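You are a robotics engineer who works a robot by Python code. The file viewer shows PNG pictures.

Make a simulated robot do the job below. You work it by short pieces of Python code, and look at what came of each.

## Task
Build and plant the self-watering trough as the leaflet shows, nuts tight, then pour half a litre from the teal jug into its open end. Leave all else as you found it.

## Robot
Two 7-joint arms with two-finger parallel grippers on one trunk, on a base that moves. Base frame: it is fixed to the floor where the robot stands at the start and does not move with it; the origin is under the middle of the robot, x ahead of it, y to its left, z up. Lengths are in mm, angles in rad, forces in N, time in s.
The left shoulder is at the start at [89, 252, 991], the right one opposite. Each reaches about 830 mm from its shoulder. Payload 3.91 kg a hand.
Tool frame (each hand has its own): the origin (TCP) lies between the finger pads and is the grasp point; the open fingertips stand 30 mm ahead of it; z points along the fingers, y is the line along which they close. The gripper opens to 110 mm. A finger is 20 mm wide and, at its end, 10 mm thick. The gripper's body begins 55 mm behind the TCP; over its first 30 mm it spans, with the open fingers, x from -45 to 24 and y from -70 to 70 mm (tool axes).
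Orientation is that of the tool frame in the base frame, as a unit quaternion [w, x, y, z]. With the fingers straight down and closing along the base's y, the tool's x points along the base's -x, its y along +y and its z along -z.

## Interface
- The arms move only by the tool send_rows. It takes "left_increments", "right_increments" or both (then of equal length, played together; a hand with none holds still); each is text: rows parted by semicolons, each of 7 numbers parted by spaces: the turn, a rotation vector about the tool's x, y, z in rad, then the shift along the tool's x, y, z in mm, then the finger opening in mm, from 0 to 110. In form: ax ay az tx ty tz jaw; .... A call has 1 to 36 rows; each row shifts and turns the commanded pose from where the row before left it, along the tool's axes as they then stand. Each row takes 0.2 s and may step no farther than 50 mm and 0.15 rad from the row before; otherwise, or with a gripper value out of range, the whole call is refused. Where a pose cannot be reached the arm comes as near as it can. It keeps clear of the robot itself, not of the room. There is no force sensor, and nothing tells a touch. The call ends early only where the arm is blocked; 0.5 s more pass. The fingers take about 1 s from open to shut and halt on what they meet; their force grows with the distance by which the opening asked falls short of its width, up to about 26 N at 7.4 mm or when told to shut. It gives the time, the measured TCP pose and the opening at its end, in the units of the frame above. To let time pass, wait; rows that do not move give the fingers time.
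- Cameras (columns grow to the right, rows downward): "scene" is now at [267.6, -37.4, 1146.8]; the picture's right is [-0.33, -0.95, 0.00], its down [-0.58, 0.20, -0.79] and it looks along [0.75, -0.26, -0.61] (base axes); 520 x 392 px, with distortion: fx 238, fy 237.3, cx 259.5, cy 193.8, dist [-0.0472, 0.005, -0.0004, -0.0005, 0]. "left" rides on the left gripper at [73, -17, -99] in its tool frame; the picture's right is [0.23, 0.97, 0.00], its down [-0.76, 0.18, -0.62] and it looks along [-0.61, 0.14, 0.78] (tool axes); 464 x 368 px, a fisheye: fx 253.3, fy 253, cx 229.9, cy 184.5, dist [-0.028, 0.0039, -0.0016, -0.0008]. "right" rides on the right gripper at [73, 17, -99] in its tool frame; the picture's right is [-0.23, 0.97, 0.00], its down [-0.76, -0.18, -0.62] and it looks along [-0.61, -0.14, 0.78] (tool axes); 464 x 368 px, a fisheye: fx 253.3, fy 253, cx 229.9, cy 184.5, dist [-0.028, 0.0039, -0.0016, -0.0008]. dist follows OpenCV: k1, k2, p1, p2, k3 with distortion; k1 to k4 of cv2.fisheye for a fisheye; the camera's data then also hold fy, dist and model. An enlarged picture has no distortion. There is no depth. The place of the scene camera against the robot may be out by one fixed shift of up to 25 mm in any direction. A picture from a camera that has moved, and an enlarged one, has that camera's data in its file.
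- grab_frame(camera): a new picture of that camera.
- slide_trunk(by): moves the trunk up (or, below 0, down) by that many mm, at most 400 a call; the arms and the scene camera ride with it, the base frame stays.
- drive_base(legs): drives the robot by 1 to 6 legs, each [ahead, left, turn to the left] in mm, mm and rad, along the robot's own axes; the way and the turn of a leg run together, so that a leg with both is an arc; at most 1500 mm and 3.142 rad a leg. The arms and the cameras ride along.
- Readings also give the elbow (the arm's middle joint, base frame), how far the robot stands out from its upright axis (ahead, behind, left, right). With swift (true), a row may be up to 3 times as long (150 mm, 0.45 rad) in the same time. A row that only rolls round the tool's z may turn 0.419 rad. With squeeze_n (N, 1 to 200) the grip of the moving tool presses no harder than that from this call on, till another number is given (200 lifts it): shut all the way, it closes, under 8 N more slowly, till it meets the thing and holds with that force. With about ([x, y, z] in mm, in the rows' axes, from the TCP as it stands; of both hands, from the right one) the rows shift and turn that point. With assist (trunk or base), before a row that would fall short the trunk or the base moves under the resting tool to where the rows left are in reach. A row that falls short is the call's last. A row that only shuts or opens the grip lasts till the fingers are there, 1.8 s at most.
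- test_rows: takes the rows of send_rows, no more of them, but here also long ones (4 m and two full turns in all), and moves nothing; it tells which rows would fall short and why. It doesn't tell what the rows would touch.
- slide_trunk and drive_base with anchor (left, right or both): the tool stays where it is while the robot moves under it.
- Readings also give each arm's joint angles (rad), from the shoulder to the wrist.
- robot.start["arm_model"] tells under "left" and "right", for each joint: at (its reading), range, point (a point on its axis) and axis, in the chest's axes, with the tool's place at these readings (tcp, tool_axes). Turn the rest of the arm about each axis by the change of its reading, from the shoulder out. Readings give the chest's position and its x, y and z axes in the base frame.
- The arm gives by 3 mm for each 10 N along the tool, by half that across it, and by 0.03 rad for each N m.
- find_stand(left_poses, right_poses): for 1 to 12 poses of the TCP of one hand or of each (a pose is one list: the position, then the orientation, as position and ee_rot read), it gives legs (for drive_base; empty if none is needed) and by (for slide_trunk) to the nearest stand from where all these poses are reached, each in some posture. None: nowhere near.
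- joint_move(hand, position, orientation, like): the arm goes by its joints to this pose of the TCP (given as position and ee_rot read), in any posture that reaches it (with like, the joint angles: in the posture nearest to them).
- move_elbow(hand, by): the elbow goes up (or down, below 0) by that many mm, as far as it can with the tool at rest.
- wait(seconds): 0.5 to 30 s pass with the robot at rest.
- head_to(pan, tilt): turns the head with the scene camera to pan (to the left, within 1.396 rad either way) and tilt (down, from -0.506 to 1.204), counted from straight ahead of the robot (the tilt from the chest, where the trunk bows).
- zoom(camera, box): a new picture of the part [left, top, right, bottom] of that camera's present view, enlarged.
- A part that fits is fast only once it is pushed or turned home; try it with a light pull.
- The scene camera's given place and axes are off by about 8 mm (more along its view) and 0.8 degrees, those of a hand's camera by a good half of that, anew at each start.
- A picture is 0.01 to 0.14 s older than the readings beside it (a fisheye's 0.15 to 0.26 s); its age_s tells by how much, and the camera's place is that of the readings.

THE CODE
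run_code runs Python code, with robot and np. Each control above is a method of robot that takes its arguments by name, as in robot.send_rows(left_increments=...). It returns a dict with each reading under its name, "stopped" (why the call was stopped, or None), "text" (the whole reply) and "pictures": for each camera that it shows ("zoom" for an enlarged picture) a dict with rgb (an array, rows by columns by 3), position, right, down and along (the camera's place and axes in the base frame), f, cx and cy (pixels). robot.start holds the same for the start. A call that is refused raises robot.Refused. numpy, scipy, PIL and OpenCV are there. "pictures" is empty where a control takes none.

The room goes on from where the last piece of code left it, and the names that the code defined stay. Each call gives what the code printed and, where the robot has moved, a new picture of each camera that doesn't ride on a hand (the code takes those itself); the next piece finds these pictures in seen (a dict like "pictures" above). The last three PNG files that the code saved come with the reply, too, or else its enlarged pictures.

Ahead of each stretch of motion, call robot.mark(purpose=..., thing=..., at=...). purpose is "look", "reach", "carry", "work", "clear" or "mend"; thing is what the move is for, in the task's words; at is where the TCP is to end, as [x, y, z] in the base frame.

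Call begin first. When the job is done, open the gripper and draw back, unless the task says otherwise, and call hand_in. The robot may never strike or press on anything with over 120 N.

Request:
begin()

```text
The code runs in /workdir/runs/start0.
time_s: 0.0
left_position: [431.4, -17.6, 1036.9]
left_ee_rot: [0.001, -0.003, 1.0, 0.001]
left_opening: 109.9
left_joint angles: [2.461, 0.096, -1.141, 1.567, -1.288, 2.011, -1.546]
left_elbow: [408.7, 255.9, 1089.7]
right_position: [391.1, -448.9, 1059.4]
right_ee_rot: [0.0, 0.0, 1.0, -0.001]
right_opening: 110.0
right_joint angles: [0.644, 2.03, 0.433, 1.812, 2.145, -1.845, 0.422]
right_elbow: [116.9, -542.0, 1148.6]
trunk travel left (down, up): [-250.0, 264.0]
robot x, y, heading: [-0.9, -2.4, 0.001]
stands out: [494.0, 321.0, 323.0, 621.0]
chest position: [73.9, -0.7, 1003.5]
chest axes: [[0.8068, 0.0, -0.5908], [0.0, 1.0, 0.0], [0.5908, 0.0, 0.8068]]
head pan, tilt: [-0.332, 0.654]
at 0 s; pictures: scene
```

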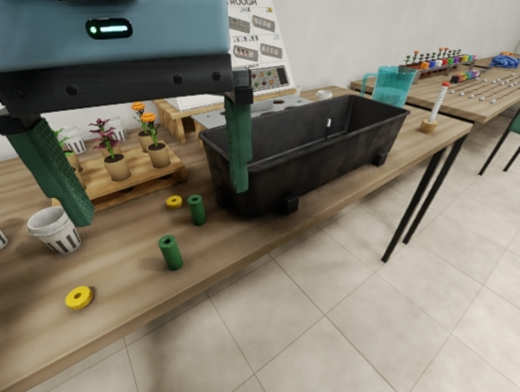

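```python
from PIL import Image
import json
print(robot.start.keys())
for k,v in robot.start.items():
    if k not in('pictures','text'): print(k,v)
def save(p,name,s=1):
    im=Image.fromarray(p['rgb'].astype('uint8'))
    if s!=1: im=im.resize((int(im.width*s),int(im.height*s)),Image.LANCZOS)
    im.save(name)
def info(p):
    return {k:v for k,v in p.items() if k!='rgb'}
P={}
for c in ['left','right','scene']:
    r=robot.grab_frame(camera=c)
    P[c]=r['pictures'][c]
    print(info(P[c]))
    save(P[c],c+'.png',2)
```

```text
dict_keys(['stopped', 'text', 'time_s', 'left_position', 'left_ee_rot', 'left_opening', 'left_joint angles', 'left_elbow', 'right_position', 'right_ee_rot', 'right_opening', 'right_joint angles', 'right_elbow', 'trunk travel left (down, up)', 'robot x, y, heading', 'stands out', 'chest position', 'chest axes', 'head pan, tilt', 'pictures', 'arm_model'])
stopped None
time_s 0.0
left_position [431.4, -17.6, 1036.9]
left_ee_rot [0.001, -0.003, 1.0, 0.001]
left_opening 109.9
left_joint angles [2.461, 0.096, -1.141, 1.567, -1.288, 2.011, -1.546]
left_elbow [408.7, 255.9, 1089.7]
right_position [391.1, -448.9, 1059.4]
right_ee_rot [0.0, 0.0, 1.0, -0.001]
right_opening 110.0
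right_joint angles [0.644, 2.03, 0.433, 1.812, 2.145, -1.845, 0.422]
right_elbow [116.9, -542.0, 1148.6]
trunk travel left (down, up) [-250.0, 264.0]
robot x, y, heading [-0.9, -2.4, 0.001]
stands out [494.0, 321.0, 323.0, 621.0]
chest position [73.9, -0.7, 1003.5]
chest axes [[0.8068, 0.0, -0.5908], [0.0, 1.0, 0.0], [0.5908, 0.0, 0.8068]]
head pan, tilt [-0.332, 0.654]
arm_model {'left': {'at': [2.46057, 0.09512, -1.14145, 1.56783, -1.28805, 2.00992, -1.54723], 'range': [[-1.15192, 2.96706], [-0.40143, 2.56563], [-2.56563, 2.56563], [0.03491, 2.51327], [-2.86234, 2.86234], [-2.00713, 2.00713], [-3.00197, 3.00197]], 'point': [[20.0, 182.0, 0.0], [20.0, 252.0, 0.0], [82.6, 261.5, 77.2], [220.5, 256.5, 267.3], [213.1, 170.5, 323.0], [157.2, -18.6, 392.3], [189.7, -18.6, 347.9]], 'axis': [[0.0, -1.0, 0.0], [-0.7769, 0.0, 0.6296], [-0.6268, -0.095, -0.7734], [0.7313, -0.4144, -0.5417], [0.2672, 0.9048, -0.3315], [0.8066, -0.0219, 0.5907], [-0.5908, 0.0002, 0.8068]], 'slides': [False, False, False, False, False, False, False], 'tcp': [269.5, -18.6, 239.0], 'tool_axes': [[-0.8068, -0.0018, -0.5908], [-0.0013, 1.0, -0.0012], [0.5908, -0.0002, -0.8068]]}, 'right': {'at': [0.64403, 2.03017, 0.43371, 1.812, 2.14501, -1.84446, 0.42272], 'range': [[-1.15192, 2.96706], [-0.40143, 2.56563], [-2.56563, 2.56563], [0.03491, 2.51327], [-2.86234, 2.86234], [-2.00713, 2.00713], [-3.00197, 3.00197]], 'point': [[20.0, -182.0, 0.0], [20.0, -252.0, 0.0], [-6.6, -341.5, 35.4], [-53.6, -544.7, 143.4], [-3.8, -530.7, 232.2], [110.8, -448.2, 386.1], [143.3, -448.2, 341.8]], 'axis': [[0.0, -1.0, 0.0], [-0.7997, 0.0, -0.6004], [-0.2662, -0.8964, 0.3545], [-0.8244, 0.4023, 0.3982], [0.5486, 0.395, 0.7369], [0.3309, -0.912, 0.2425], [0.591, -0.0001, -0.8067]], 'slides': [False, False, False, False, False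, False, False], 'tcp': [223.1, -448.2, 232.9], 'tool_axes': [[-0.8067, 0.0, -0.591], [0.0, 1.0, 0.0], [0.591, -0.0001, -0.8067]]}}
{'position': array([ 359.2,  -35. , 1134.3]), 'right': array([-2.283e-01,  9.735e-01,  9.000e-04]), 'down': array([0.7615, 0.1779, 0.6232]), 'along': array([ 0.6066,  0.1431, -0.7821]), 'f': 253.3, 'cx': 229.9, 'cy': 184.5, 'fy': 253.0, 'dist': array([-0.028 ,  0.0039, -0.0016, -0.0008]), 'model': 'fisheye', 'age_s': 0.246}
{'position': array([ 316.1, -430.5, 1157.2]), 'right': array([ 2.264e-01,  9.740e-01, -5.000e-04]), 'down': array([ 0.7611, -0.1767,  0.6241]), 'along': array([ 0.6078, -0.1417, -0.7814]), 'f': 253.3, 'cx': 229.9, 'cy': 184.5, 'fy': 253.0, 'dist': array([-0.028 ,  0.0039, -0.0016, -0.0008]), 'model': 'fisheye', 'age_s': 0.189}
{'position': array([ 267.6,  -37.4, 1146.8]), 'right': array([-0.3262, -0.9453,  0.    ]), 'down': array([-0.5755,  0.1986, -0.7934]), 'along': array([ 0.75  , -0.2588, -0.6088]), 'f': 238.0, 'cx': 259.5, 'cy': 193.8, 'fy': 237.3, 'dist': array([-0.0472,  0.005 , -0.0004, -0.0005,  0.    ]), 'model': 'radial', 'age_s': 0.027}
at 0 s; pictures: left.png, right.png, scene.png
```

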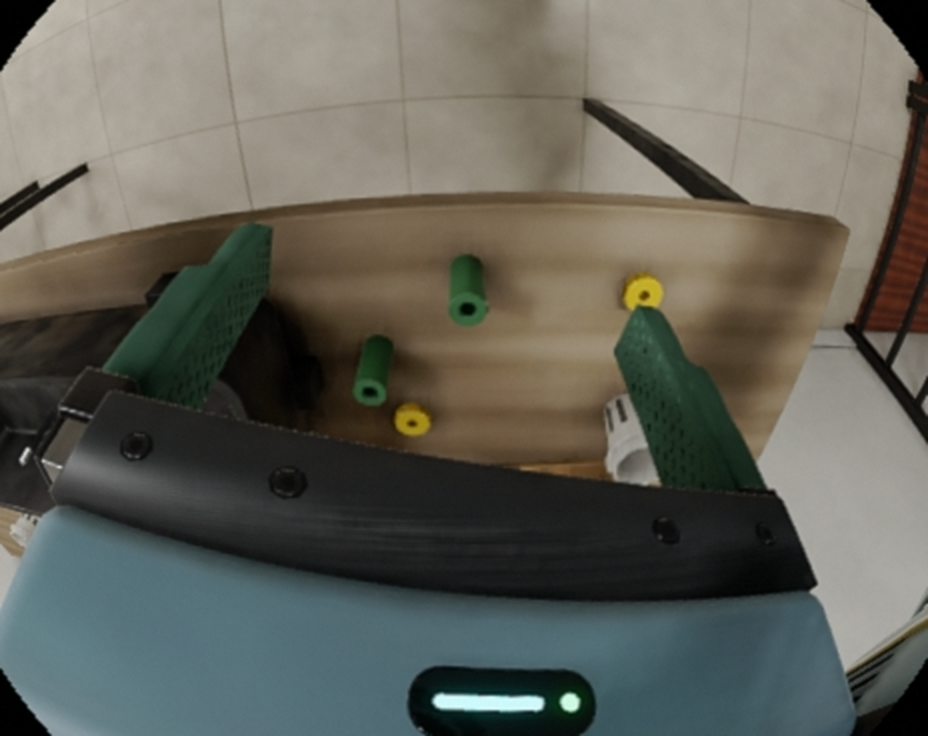

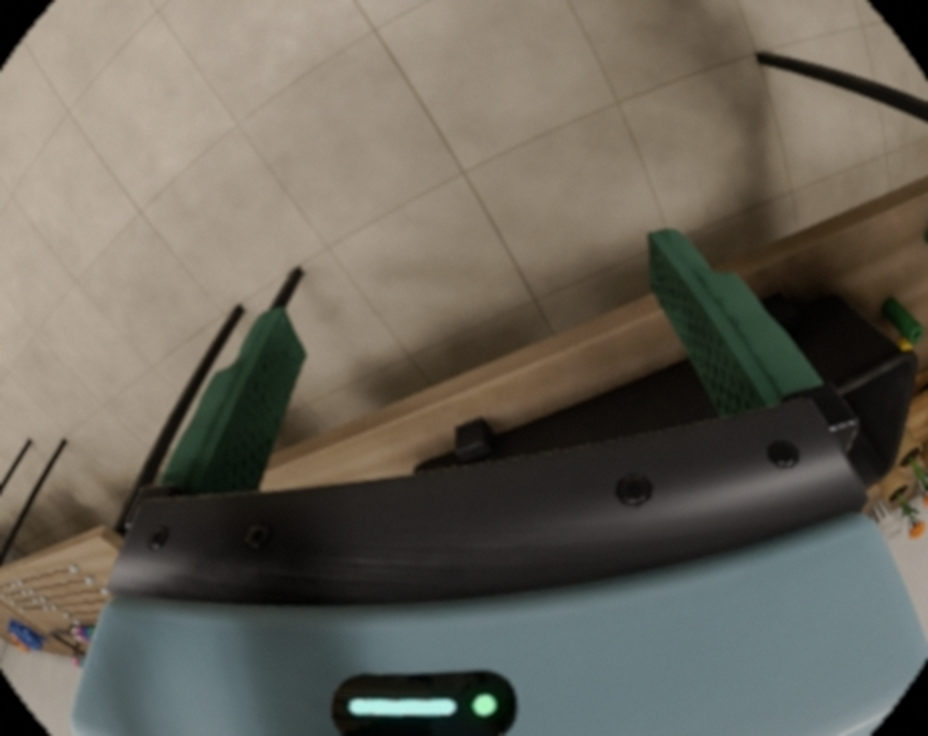

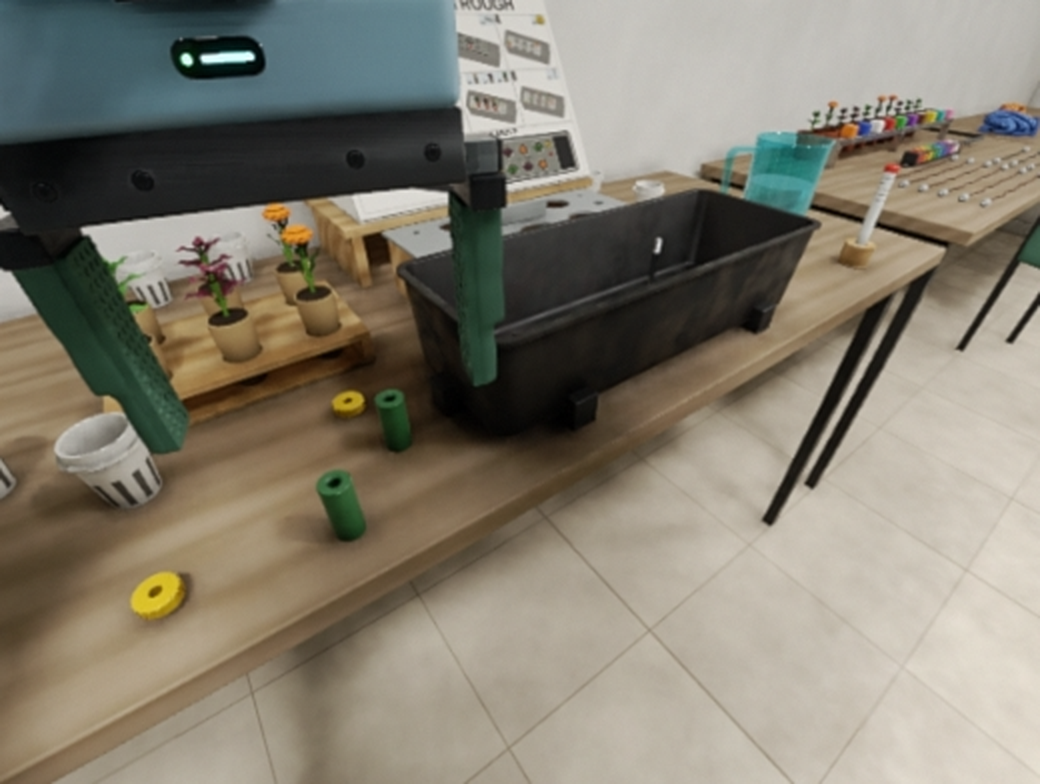

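```python
import cv2
from scipy.spatial.transform import Rotation as R, Slerp
np.set_printoptions(precision=3,suppress=True,linewidth=160)
def ray(p,u,v):
    fx=p['f']; fy=p.get('fy',fx)
    K=np.array([[fx,0,p['cx']],[0,fy,p['cy']],[0,0,1.]])
    pt=np.array([[[u,v]]],float)
    d=p.get('dist',None)
    if d is None or p.get('model') is None: x,y=(u-p['cx'])/fx,(v-p['cy'])/fy
    elif p['model']=='fisheye':
        xd,yd=(u-p['cx'])/fx,(v-p['cy'])/fy
        td=np.hypot(xd,yd); t=td
        for i in range(20):
            t=td/(1+d[0]*t**2+d[1]*t**4+d[2]*t**6+d[3]*t**8)
        s=np.sin(t)/max(td,1e-9)
        r=np.array(p['right'])*xd*s+np.array(p['down'])*yd*s+np.array(p['along'])*np.cos(t)
        return np.array(p['position'],float),r/np.linalg.norm(r)
    else:
        x,y=cv2.undistortPointsIter(pt,K,np.array(d),None,None,(3,50,1e-9))[0,0]
    r=np.array(p['right'])*x+np.array(p['down'])*y+np.array(p['along'])
    return np.array(p['position'],float),r/np.linalg.norm(r)
def proj(p,X):
    X=np.atleast_2d(np.array(X,float))-np.array(p['position'])
    x,y,z=X@np.array(p['right']),X@np.array(p['down']),X@np.array(p['along'])
    fx=p['f']; fy=p.get('fy',fx); d=p.get('dist',None)
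    if d is None or p.get('model') is None: a,b=x/z,y/z
    elif p['model']=='fisheye':
        r=np.hypot(x,y); t=np.arctan2(r,z); td=t*(1+d[0]*t**2+d[1]*t**4+d[2]*t**6+d[3]*t**8)
        a,b=x/r*td,y/r*td
    else:
        a,b=x/z,y/z; r2=a*a+b*b; k=1+d[0]*r2+d[1]*r2**2+d[4]*r2**3
        a,b=a*k+2*d[2]*a*b+d[3]*(r2+2*a*a), b*k+d[2]*(r2+2*b*b)+2*d[3]*a*b
    return np.stack([a*fx+p['cx'],b*fy+p['cy']],1).squeeze()
def onz(p,u,v,z):
    o,r=ray(p,u,v); return o+r*(z-o[2])/r[2]
def tri(*obs):
    A=np.zeros((3,3));b=np.zeros(3);rs=[]
    for p,u,v in obs:
        o,r=ray(p,u,v);M=np.eye(3)-np.outer(r,r);A+=M;b+=M@o;rs.append((o,M))
    X=np.linalg.solve(A,b)
    return X,[round(float(np.linalg.norm(M@(X-o))),1) for o,M in rs]
def h(u): return (u+0.5)/2-0.5
print(tri((P['left'],h(468),h(308)),(P['scene'],h(335),h(481))))
print(tri((P['left'],h(644),h(294)),(P['scene'],h(155),h(591))))
print(tri((P['left'],h(412),h(422)),(P['scene'],h(347),h(400))))
print(tri((P['left'],h(370),h(391)),(P['scene'],h(389),h(397))))
print(tri((P['right'],h(472),h(422)),(P['scene'],h(765),h(330))))
z=robot.zoom(camera='scene',box=[210,0,340,110]); save(z['pictures']['zoom'],'z1.png'); print(info(z['pictures']['zoom']), z['pictures']['zoom']['rgb'].shape)
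z=robot.zoom(camera='scene',box=[330,40,480,150]); save(z['pictures']['zoom'],'z2.png')
```

```text
(array([475.539,  -0.243, 938.359]), [3.6, 3.6])
(array([474.259, 114.024, 881.297]), [7.5, 7.5])
(array([552.779, -11.734, 937.498]), [4.6, 4.6])
(array([514.275, -38.31 , 961.622]), [2.4, 2.4])
(array([ 636.21 , -490.361,  842.905]), [11.9, 11.9])
{'position': array([ 267.6,  -37.4, 1146.8]), 'right': array([-0.326, -0.945,  0.   ]), 'down': array([-0.576,  0.199, -0.793]), 'along': array([ 0.75 , -0.259, -0.609]), 'f': 796.9, 'cx': 205.4, 'cy': 674.7, 'age_s': 0.027} (392, 520, 3)
at 0 s; pictures: z1.png, z2.png
```

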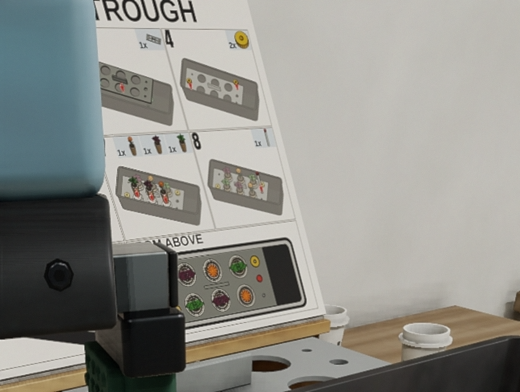

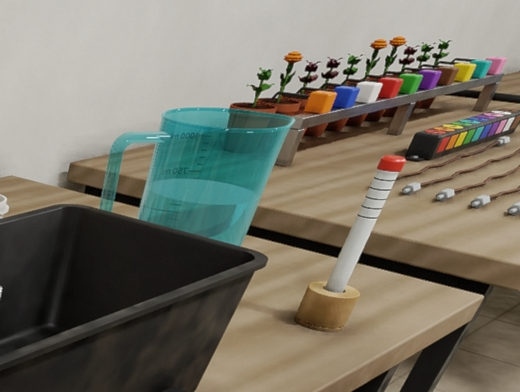

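```python
def Q(q): return R.from_quat([q[1],q[2],q[3],q[0]])
def toq(r):
    q=r.as_quat(); return [float(q[3]),float(q[0]),float(q[1]),float(q[2])]
S=dict(robot.start)
def upd(r):
    for k,v in r.items():
        if k not in('pictures','text'): S[k]=v
    return r
def pose(hd): return np.array(S[hd+'_position'],float),Q(S[hd+'_ee_rot'])
def show(hd=None):
    for k in ([hd] if hd else ['left','right']):
        p,r=pose(k); m=r.as_matrix()
        print(k,p,'x',m[:,0],'y',m[:,1],'z',m[:,2],'open',S[k+'_opening'],'\n   q',S[k+'_joint angles'],'elb',S[k+'_elbow'])
    print('t',S['time_s'],'stopped',S['stopped'],'base',S['robot x, y, heading'])
def rows_from(p0,r0,seq):
    out=[]
    for p,r,j in seq:
        dr=(r0.inv()*r).as_rotvec(); dp=r0.inv().apply(p-p0)
        out.append(' '.join('%.5f'%a for a in dr)+' '+' '.join('%.3f'%a for a in dp)+' %.1f'%j)
        p0,r0=p,r
    return out
p,r=pose('left')
t=robot.test_rows(left_increments='0 0 1.0 100 0 0 110')
print(t)
t=robot.test_rows(left_increments='0 0 1.0 -1000 0 0 110')
print(t)
```

```text
{'stopped': None, 'text': "left hand would fall short: row 1 (row 1: the arm would meet the robot's body; short by 7.0 mm and 0.07 rad; the last pose is in reach with the trunk moved by 50.0 mm; with assist the robot looks for a place from which the rows are in reach)", 'left hand would fall short': "row 1 (row 1: the arm would meet the robot's body; short by 7.0 mm and 0.07 rad; the last pose is in reach with the trunk moved by 50.0 mm; with assist the robot looks for a place from which the rows are in reach)", 'pictures': {}}
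{'stopped': None, 'text': "left hand would fall short: row 1 (row 1: the arm would meet the robot's body; short by 823.0 mm and 0.82 rad; no clear posture reaches the last pose from here; with assist the robot looks for a place from which the rows are in reach)", 'left hand would fall short': "row 1 (row 1: the arm would meet the robot's body; short by 823.0 mm and 0.82 rad; no clear posture reaches the last pose from here; with assist the robot looks for a place from which the rows are in reach)", 'pictures': {}}
at 0 s; pictures: scene
```

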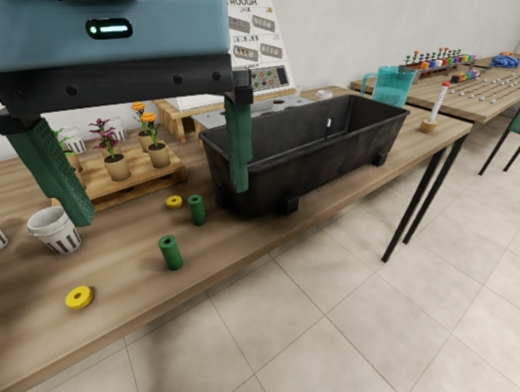

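```python
CMD={}
for k in ['left','right']:
    CMD[k]=[*pose(k),110.0]
def plan(hd,wps,vs=40,va=0.12,start=None,ease=True,nmin=1):
    """wps: list of (p,R,jaw); piecewise path with eased ends. returns list of poses"""
    p0,r0,j0=start or CMD[hd]
    pts=[(p0,r0,j0)]
    for w in wps:
        p=np.array(w[0],float) if w[0] is not None else pts[-1][0]
        r=w[1] if len(w)>1 and w[1] is not None else pts[-1][1]
        j=w[2] if len(w)>2 and w[2] is not None else pts[-1][2]
        pts.append((p,r,j))
    seq=[]
    for a,b in zip(pts[:-1],pts[1:]):
        d=np.linalg.norm(b[0]-a[0]); rv=(a[1].inv()*b[1]).as_rotvec()
        n=max(nmin,int(np.ceil(max(d/vs,np.linalg.norm(rv)/va)-1e-6)))
        for i in range(1,n+1):
            s=i/n
            seq.append((a[0]+(b[0]-a[0])*s,a[1]*R.from_rotvec(rv*s),a[2]+(b[2]-a[2])*s))
    return seq
def run(left=None,right=None,test=False,**kw):
    seqs={k:v for k,v in (('left',left),('right',right)) if v}
    n=max(len(v) for v in seqs.values())
    for k in seqs: seqs[k]=seqs[k]+[seqs[k][-1]]*(n-len(seqs[k]))
    r=None
    for i in range(0,n,36):
        a={}
        for k,v in seqs.items():
            st=CMD[k] if (i==0 or not test) else v[i-1]
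            a[k+'_increments']=';'.join(rows_from(st[0],st[1],v[i:i+36]))
        if test:
            print(robot.test_rows(**a)['text']); return
        r=upd(robot.send_rows(**a,**kw))
        for k,v in seqs.items():
            e=v[min(i+36,n)-1]; p,q=pose(k)
            err=p-e[0]; ea=(e[1].inv()*q).magnitude()
            print(k,'at',p,'err',err,'%.3f'%ea,'open',S[k+'_opening'])
            CMD[k]=[e[0],e[1],e[2]]
        if r['stopped']:
            print('STOPPED',r['text'])
            for k in seqs: CMD[k][0],CMD[k][1]=pose(k)
            return r
    return r
def go(hd,*wps,test=False,vs=40,va=0.12,**kw):
    return run(**{hd:plan(hd,wps,vs,va)},test=test,**kw)
def grab(c,name=None,s=2):
    p=upd(robot.grab_frame(camera=c))['pictures'][c]
    if name: save(p,name,s)
    return p
def zoom(c,box,name=None,s=2):
    p=robot.zoom(camera=c,box=[int(b) for b in box])['pictures']['zoom']
    if name: save(p,name,s)
    return p
robot.mark(purpose='look',thing='leaflet',at=[420,220,1070])
r=go('left',([420,220,1070],))
print(r['text'])
```

```text
left at [ 422.   218.9 1070.5] err [ 2.  -1.1  0.5] 0.002 open 109.9
time_s: 1.9
left_position: [422.0, 218.9, 1070.5]
left_ee_rot: [0.001, -0.003, 1.0, 0.0]
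left_opening: 109.9
left_joint angles: [2.655, 0.789, -1.285, 1.874, -1.035, 2.018, -1.88]
left_elbow: [314.2, 467.7, 1114.5]
right_position: [391.2, -448.9, 1059.1]
right_ee_rot: [0.0, 0.0, 1.0, -0.001]
right_opening: 110.0
right_joint angles: [0.641, 2.026, 0.431, 1.817, 2.142, -1.84, 0.424]
right_elbow: [114.9, -543.5, 1152.1]
left joints allow a turn about the tool's z of: [1.047, -4.887]
trunk travel left (down, up): [-250.0, 264.0]
robot x, y, heading: [-0.9, -2.4, 0.001]
stands out: [468.0, 321.0, 541.0, 622.0]
chest position: [72.9, 0.5, 1005.1]
chest axes: [[0.8081, -0.0001, -0.5891], [0.0001, 1.0, 0.0], [0.5891, 0.0, 0.8081]]
head pan, tilt: [-0.332, 0.654]
at 2 s; pictures: scene
```

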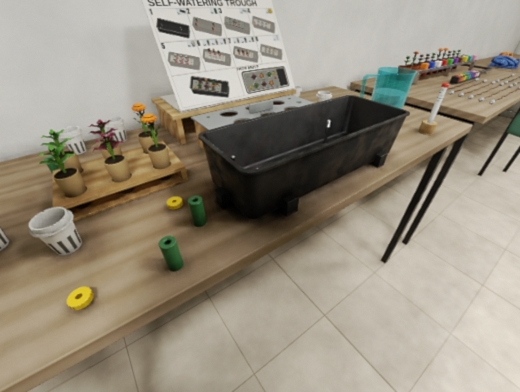

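```python
Z0=zoom('scene',[140,0,300,115],'z1.png')
zoom('scene',[145,3,225,48],'z2.png')
zoom('scene',[210,3,290,48],'z3.png')
```

```text
at 2 s; pictures: z1.png, z2.png, z3.png
```

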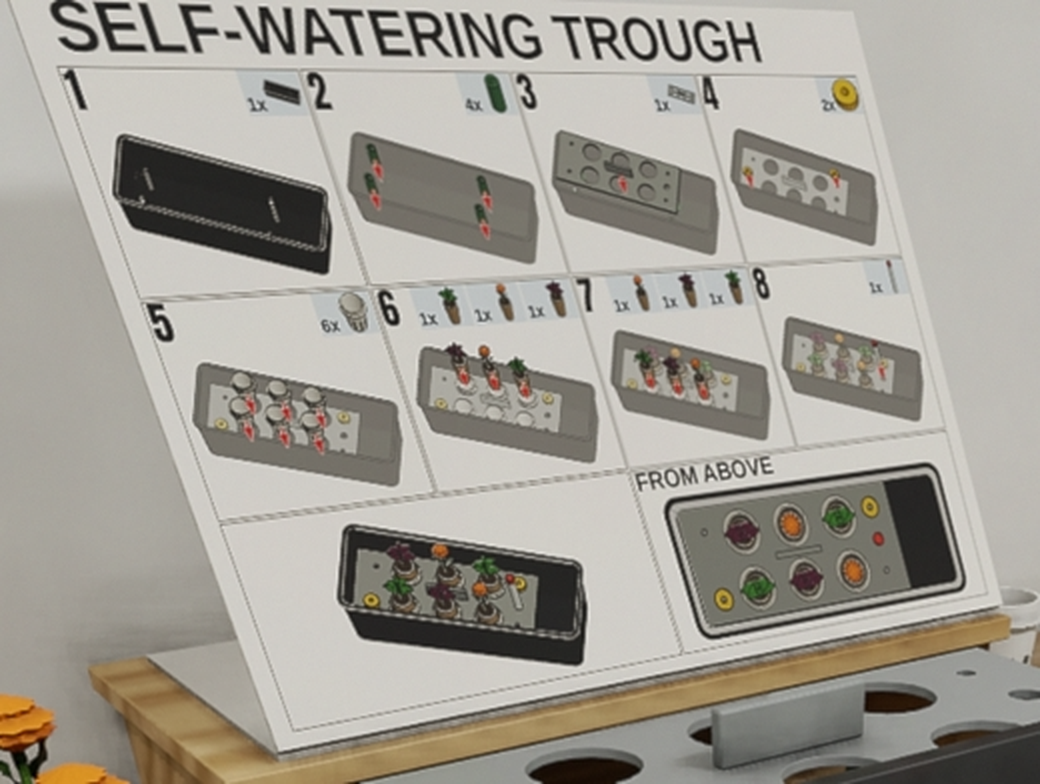

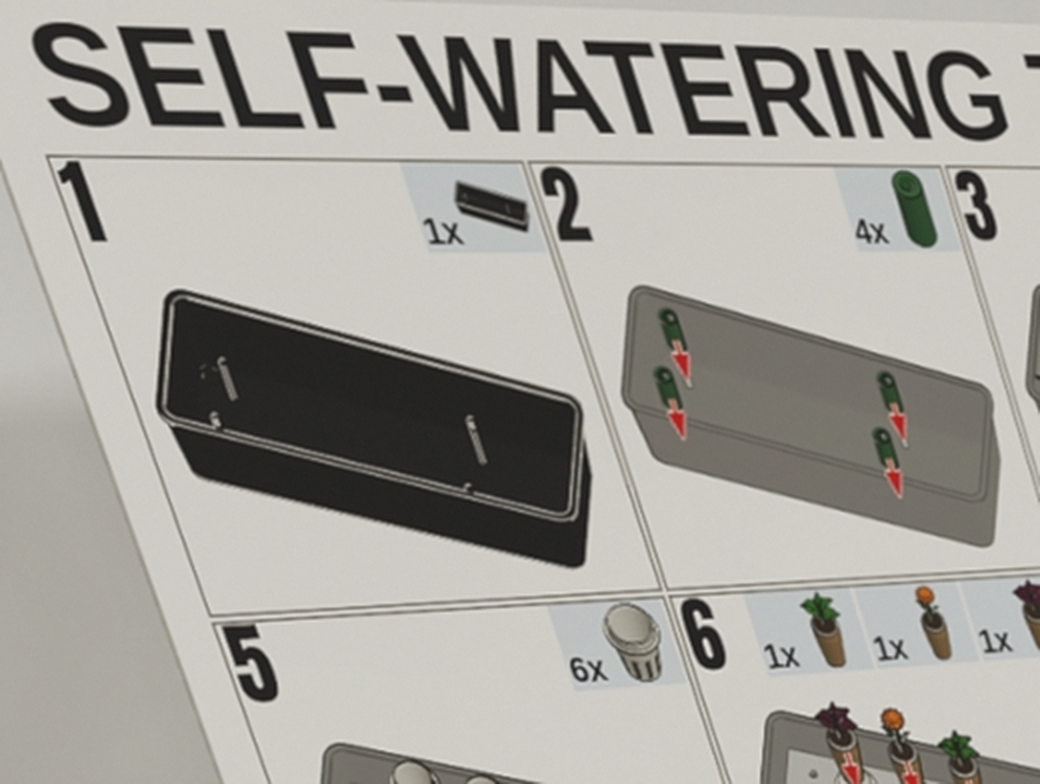

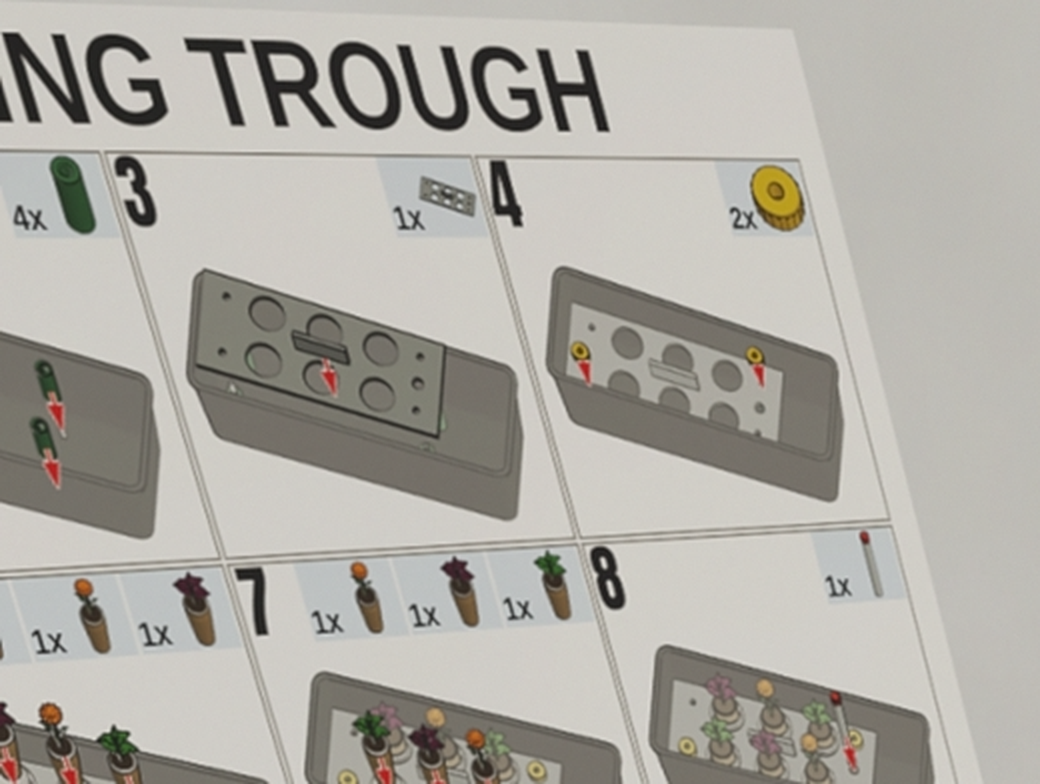

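```python
zoom('scene',[155,35,235,80],'z1.png')
zoom('scene',[215,33,295,78],'z2.png')
zoom('scene',[225,55,300,105],'z3.png')
```

```text
at 2 s; pictures: z1.png, z2.png, z3.png
```

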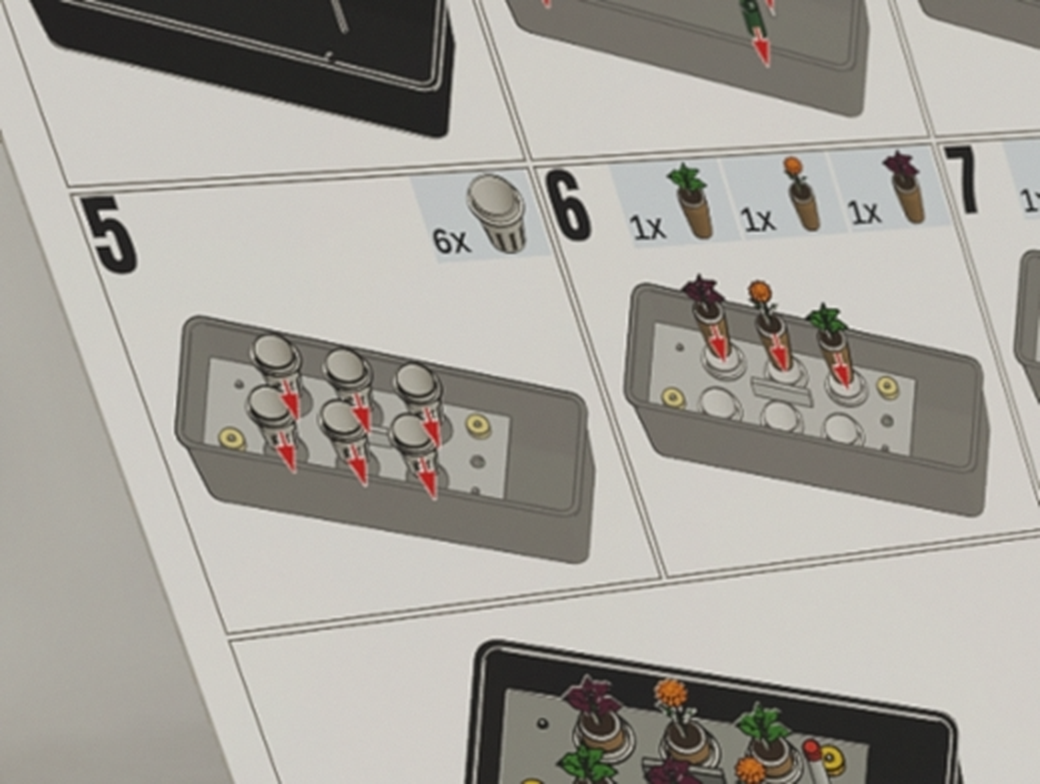

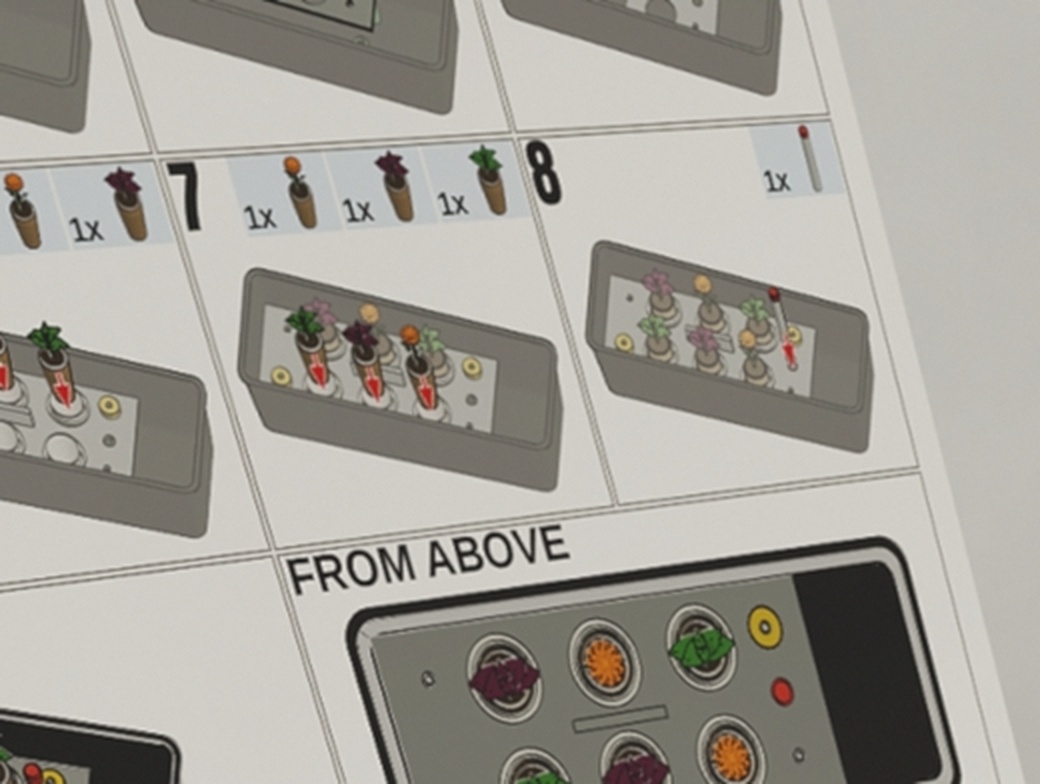

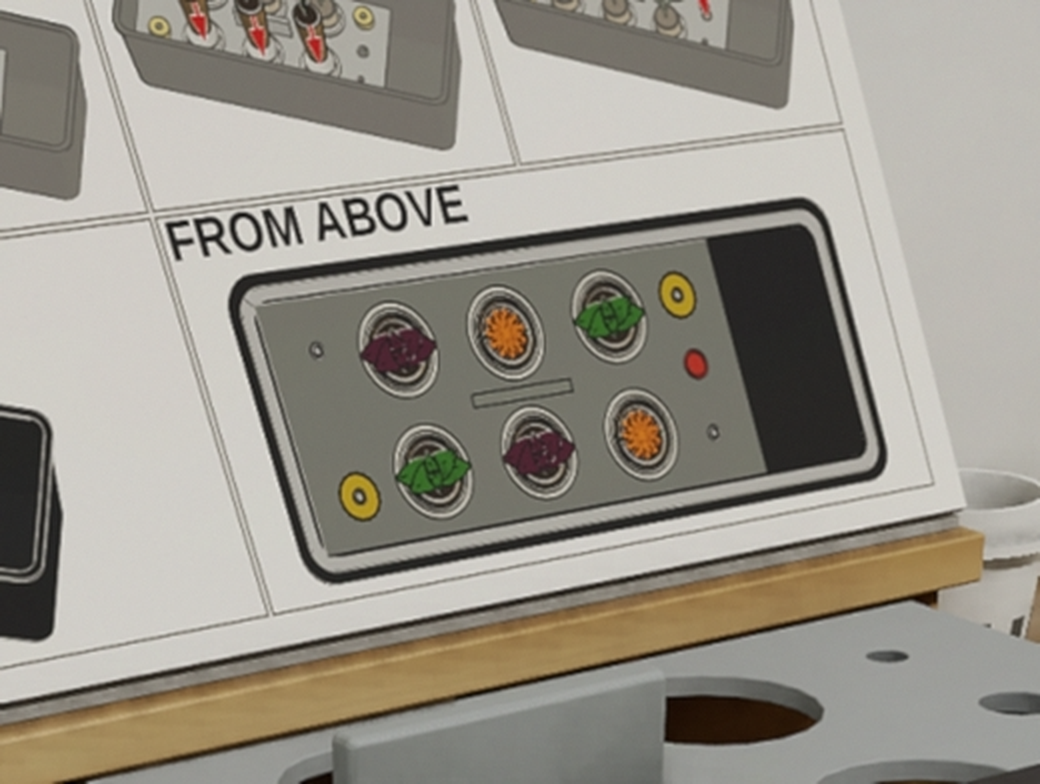

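```python
L1=grab('left','left.png'); S1=grab('scene','scene.png')
print(info(L1))
```

```text
{'position': array([ 349. ,  200. , 1169.8]), 'right': array([-0.228,  0.974, -0.   ]), 'down': array([0.762, 0.179, 0.623]), 'along': array([ 0.606,  0.142, -0.782]), 'f': 253.3, 'cx': 229.9, 'cy': 184.5, 'fy': 253.0, 'dist': array([-0.028,  0.004, -0.002, -0.001]), 'model': 'fisheye', 'age_s': 0.239}
at 2 s; pictures: left.png, scene.png
```

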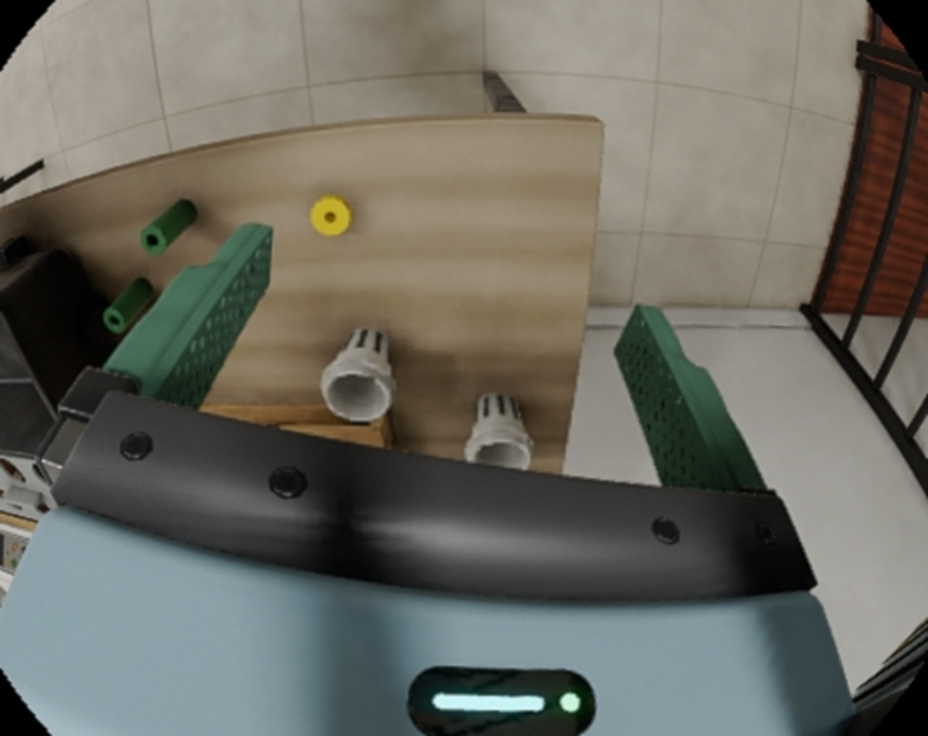

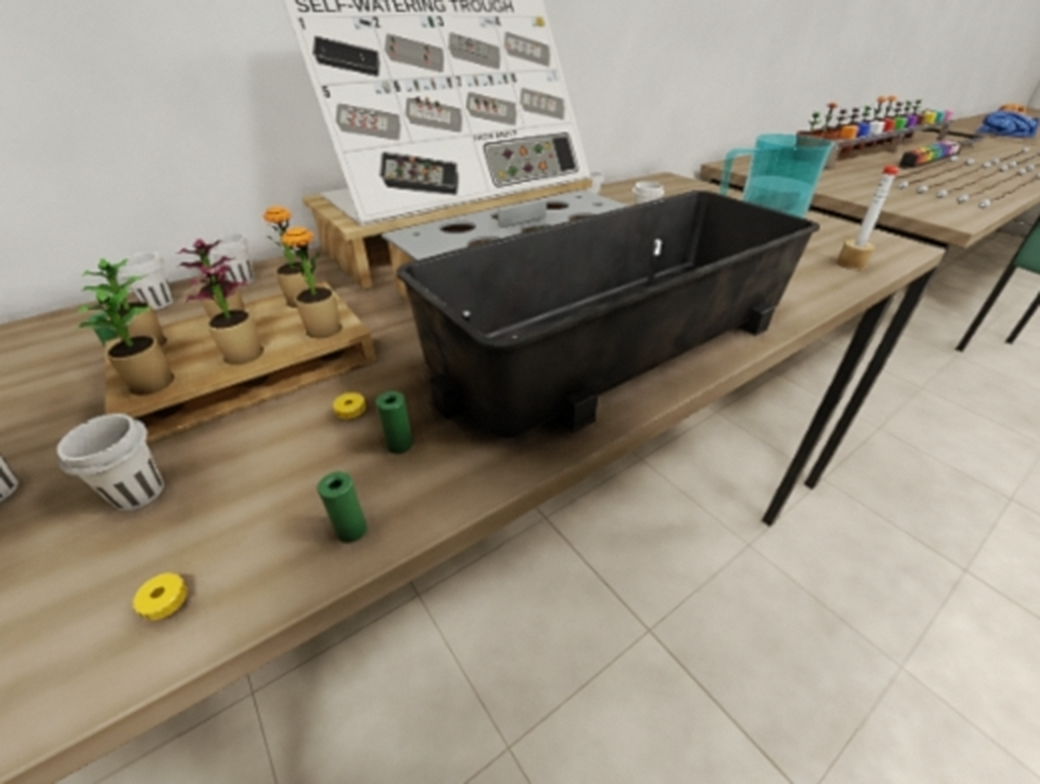

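```python
L0=P['left']
def o(p,u,v): return (p,h(u),h(v))
print('nut1',tri(o(L0,644,294),o(L1,330,216)),tri(o(L1,330,216),o(S1,157,592)))
print('sp1',tri(o(L0,468,308),o(L1,152,240)),tri(o(L1,152,240),o(S1,336,482)))
print('sp2',tri(o(L0,370,391),o(L1,114,321)),tri(o(L1,114,321),o(S1,390,398)))
print('corner',tri(o(L0,848,230),o(L1,603,123)))
```

```text
nut1 (array([498.164, 136.422, 825.455]), [0.8, 0.8]) (array([490.417, 139.371, 854.655]), [5.6, 5.6])
sp1 (array([516.872,   7.247, 868.049]), [0.5, 0.5]) (array([513.122,  14.859, 890.043]), [8.7, 8.7])
sp2 (array([599.174, -43.778, 867.719]), [0.1, 0.1]) (array([589.756, -32.592, 893.34 ]), [10.1, 10.1])
corner (array([387.202, 314.68 , 805.318]), [1.7, 1.7])
at 2 s; pictures: none, as the robot has not moved
```

```python
robot.mark(purpose='look',thing='trough and parts',at=[420,220,1070])
r=upd(robot.slide_trunk(by=230,anchor='both')); print(r['text'])
```

```text
time_s: 6.0
left_position: [422.7, 218.3, 1069.7]
left_ee_rot: [0.0, -0.003, 1.0, 0.001]
left_opening: 109.9
left_joint angles: [2.019, 0.859, -1.688, 2.011, -1.454, 1.539, -1.997]
left_elbow: [268.1, 485.1, 1266.0]
right_position: [391.7, -449.4, 1058.6]
right_ee_rot: [-0.001, 0.0, 1.0, -0.001]
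right_opening: 110.0
right_joint angles: [-0.169, 1.974, 0.253, 1.944, 1.847, -1.25, 0.468]
right_elbow: [112.0, -553.5, 1337.5]
trunk travel left (down, up): [-480.0, 34.0]
robot x, y, heading: [-0.9, -2.4, 0.001]
stands out: [472.0, 280.0, 551.0, 632.0]
chest position: [12.2, 0.5, 1230.9]
chest axes: [[0.9643, 0.0, -0.2648], [0.0, 1.0, 0.0], [0.2648, 0.0, 0.9643]]
head pan, tilt: [-0.332, 0.654]
at 6 s; pictures: scene
```

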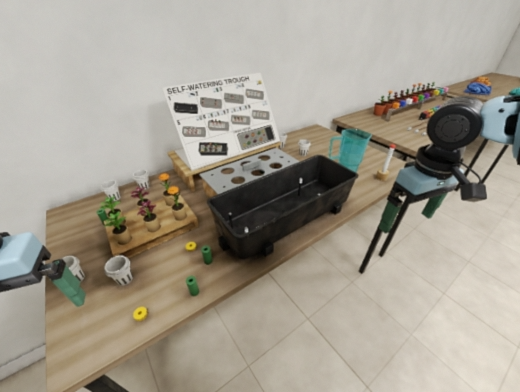

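```python
S2=grab('scene'); print(info(S2))
Za=zoom('scene',[40,160,240,340],'z1.png')
Zb=zoom('scene',[190,120,400,270],'z2.png')
Zc=zoom('scene',[85,160,205,260],'z3.png')
```

```text
{'position': array([ 164.9,  -37.4, 1398.7]), 'right': array([-0.326, -0.945,  0.   ]), 'down': array([-0.576,  0.199, -0.793]), 'along': array([ 0.75 , -0.259, -0.609]), 'f': 238.0, 'cx': 259.5, 'cy': 193.8, 'fy': 237.3, 'dist': array([-0.047,  0.005, -0.   , -0.001,  0.   ]), 'model': 'radial', 'age_s': 0.034}
at 6 s; pictures: z1.png, z2.png, z3.png
```

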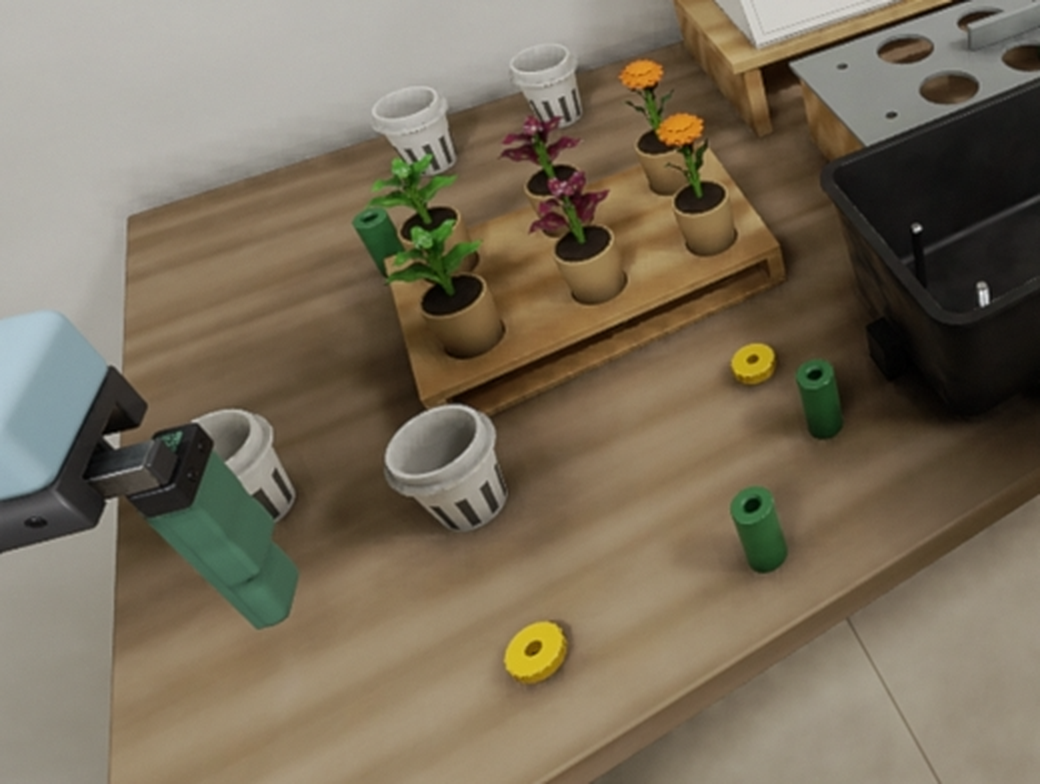

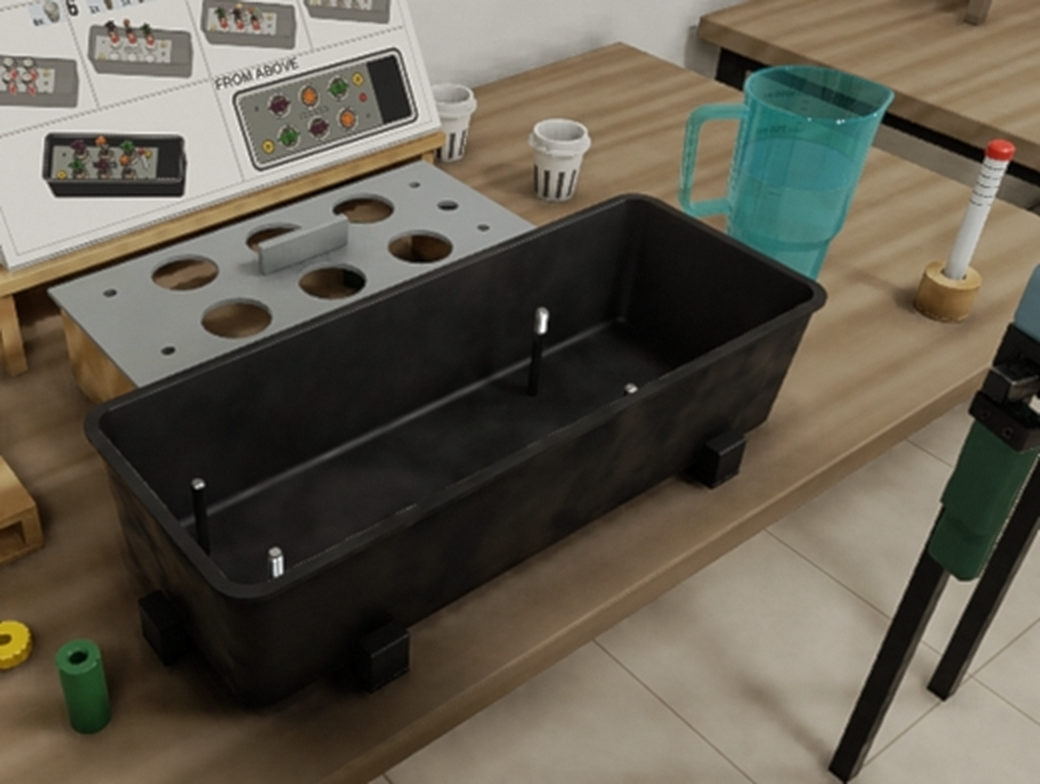

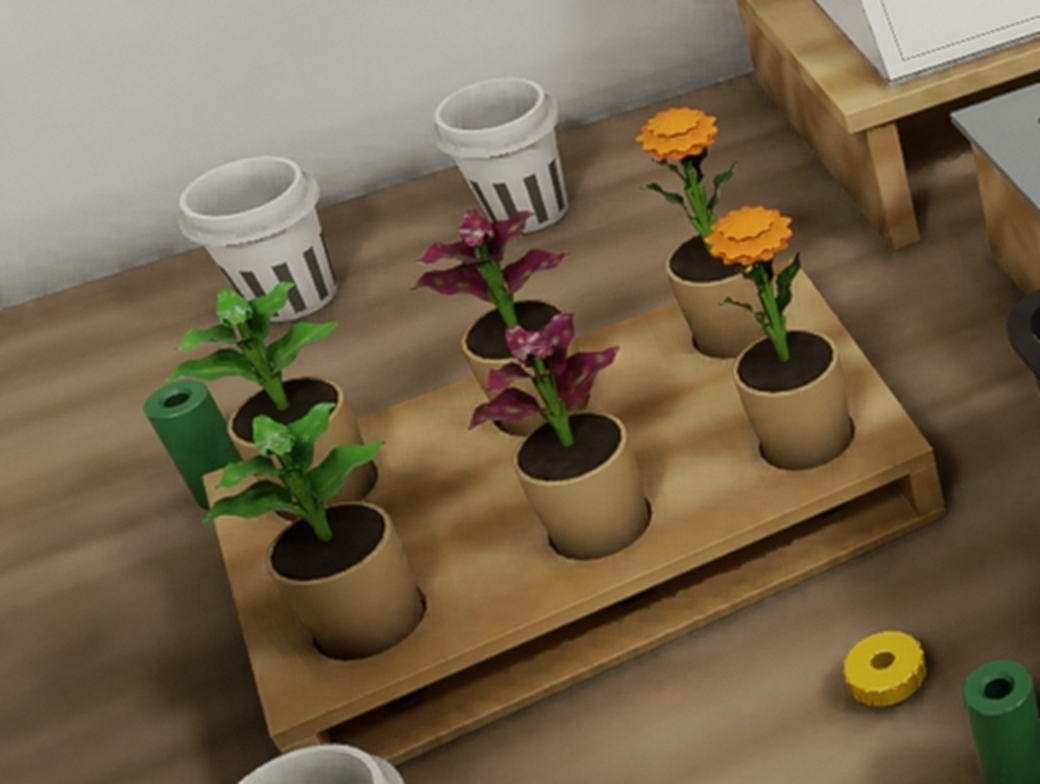

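```python
from scipy.optimize import least_squares
def crop(p,u,v,w=20,s=12):
    im=p['rgb'].astype('uint8'); M=np.array([[s,0,s*(w-u)],[0,s,s*(w-v)]],float)
    c=cv2.warpAffine(im,M,(2*w*s,2*w*s),flags=cv2.INTER_CUBIC)
    cv2.drawMarker(c,(w*s,w*s),(255,0,0),cv2.MARKER_CROSS,14,1)
    return c
def sheet(cs,name,n=4):
    while len(cs)%n: cs.append(np.zeros_like(cs[0]))
    Image.fromarray(np.vstack([np.hstack(cs[i:i+n]) for i in range(0,len(cs),n)])).save(name)
PIC={'L0':(L0,'left'),'L1':(L1,'left'),'S1':(S1,'scene'),'Za':(Za,'scene'),'Zb':(Zb,'scene'),'Zc':(Zc,'scene'),'R0':(P['right'],'right')}
OBS=[('nut1','L0',644,294),('nut1','L1',330,216),('nut1','S1',157,592),('nut1','Za',533,647),
('sp1','L0',468,308),('sp1','L1',152,240),('sp1','S1',336,482),('sp1','Za',752,504),
('sp2','L0',370,391),('sp2','L1',114,321),('sp2','S1',390,398),('sp2','Za',816,374),
('nut2','L0',412,422),('nut2','S1',348,401),('nut2','Za',752,359),
('stFR','S1',657,241),('stFR','Zb',541,311),('stFL','S1',466,314),('stFL','Zb',198,484)]
sheet([crop(PIC[k][0],h(u),h(v),12,10) for n,k,u,v in OBS],'c.png',5)
```

```text
at 6 s; pictures: c.png
```

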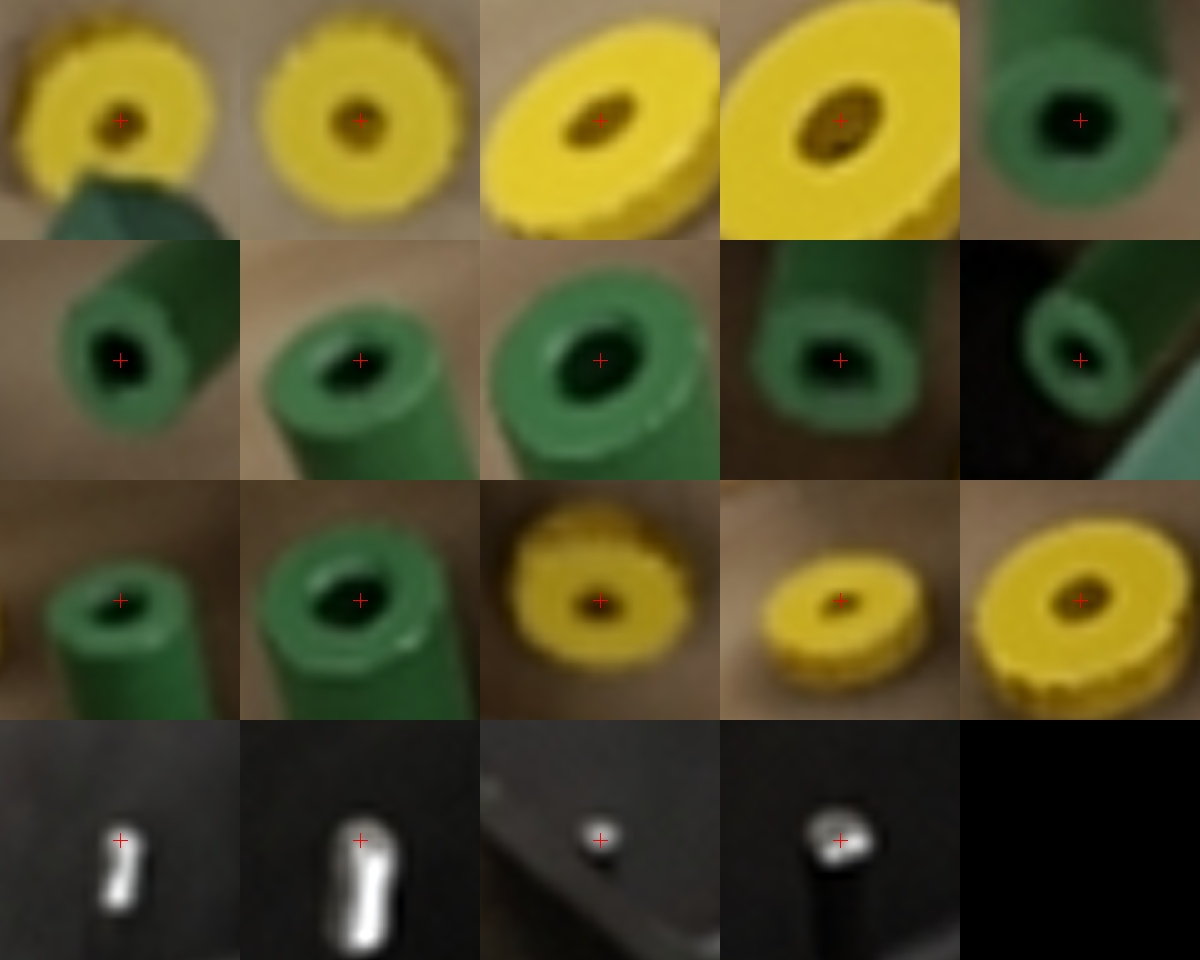

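```python
def tips(hd,op=None):
    p,r=pose(hd); op=S[hd+'_opening'] if op is None else op
    return np.array([p+r.apply([x,s*(op/2+t),30]) for s in(-1,1) for t in(0,10) for x in(-10,10)])
def overlay(p,pts,name=None,s=2,col=(255,0,0)):
    im=cv2.resize(p['rgb'].astype('uint8'),None,fx=s,fy=s,interpolation=cv2.INTER_CUBIC)
    for u,v in np.atleast_2d(proj(p,pts)):
        if np.isfinite(u) and abs(u)<5000 and abs(v)<5000:
            cv2.circle(im,(int(round(((u+.5)*s-.5)*16)),int(round(((v+.5)*s-.5)*16))),32,col,-1,cv2.LINE_AA,4)
    if name: Image.fromarray(im).save(name)
    return im
FL1=zoom('left',[90,95,170,165]);FL2=zoom('left',[285,135,365,205])
FR1=zoom('right',[95,135,175,205]);FR2=zoom('right',[295,95,375,165])
print(info(FL1))
Image.fromarray(np.hstack([overlay(FL1,tips('left')),overlay(FL2,tips('left'))])).save('z1.png')
Image.fromarray(np.hstack([overlay(FR1,tips('right')),overlay(FR2,tips('right'))])).save('z2.png')
FS1=zoom('scene',[30,255,110,315]);FS2=zoom('scene',[365,180,455,245])
Image.fromarray(np.hstack([overlay(FS1,tips('left')),overlay(FS2,tips('right'))])).save('z3.png')
```

```text
{'position': array([ 348.8,  200.9, 1166.5]), 'right': array([-0.229,  0.973, -0.001]), 'down': array([0.763, 0.18 , 0.621]), 'along': array([ 0.605,  0.141, -0.784]), 'f': 1113.2, 'cx': 732.9, 'cy': 510.6, 'age_s': 0.254}
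at 6 s; pictures: z1.png, z2.png
```

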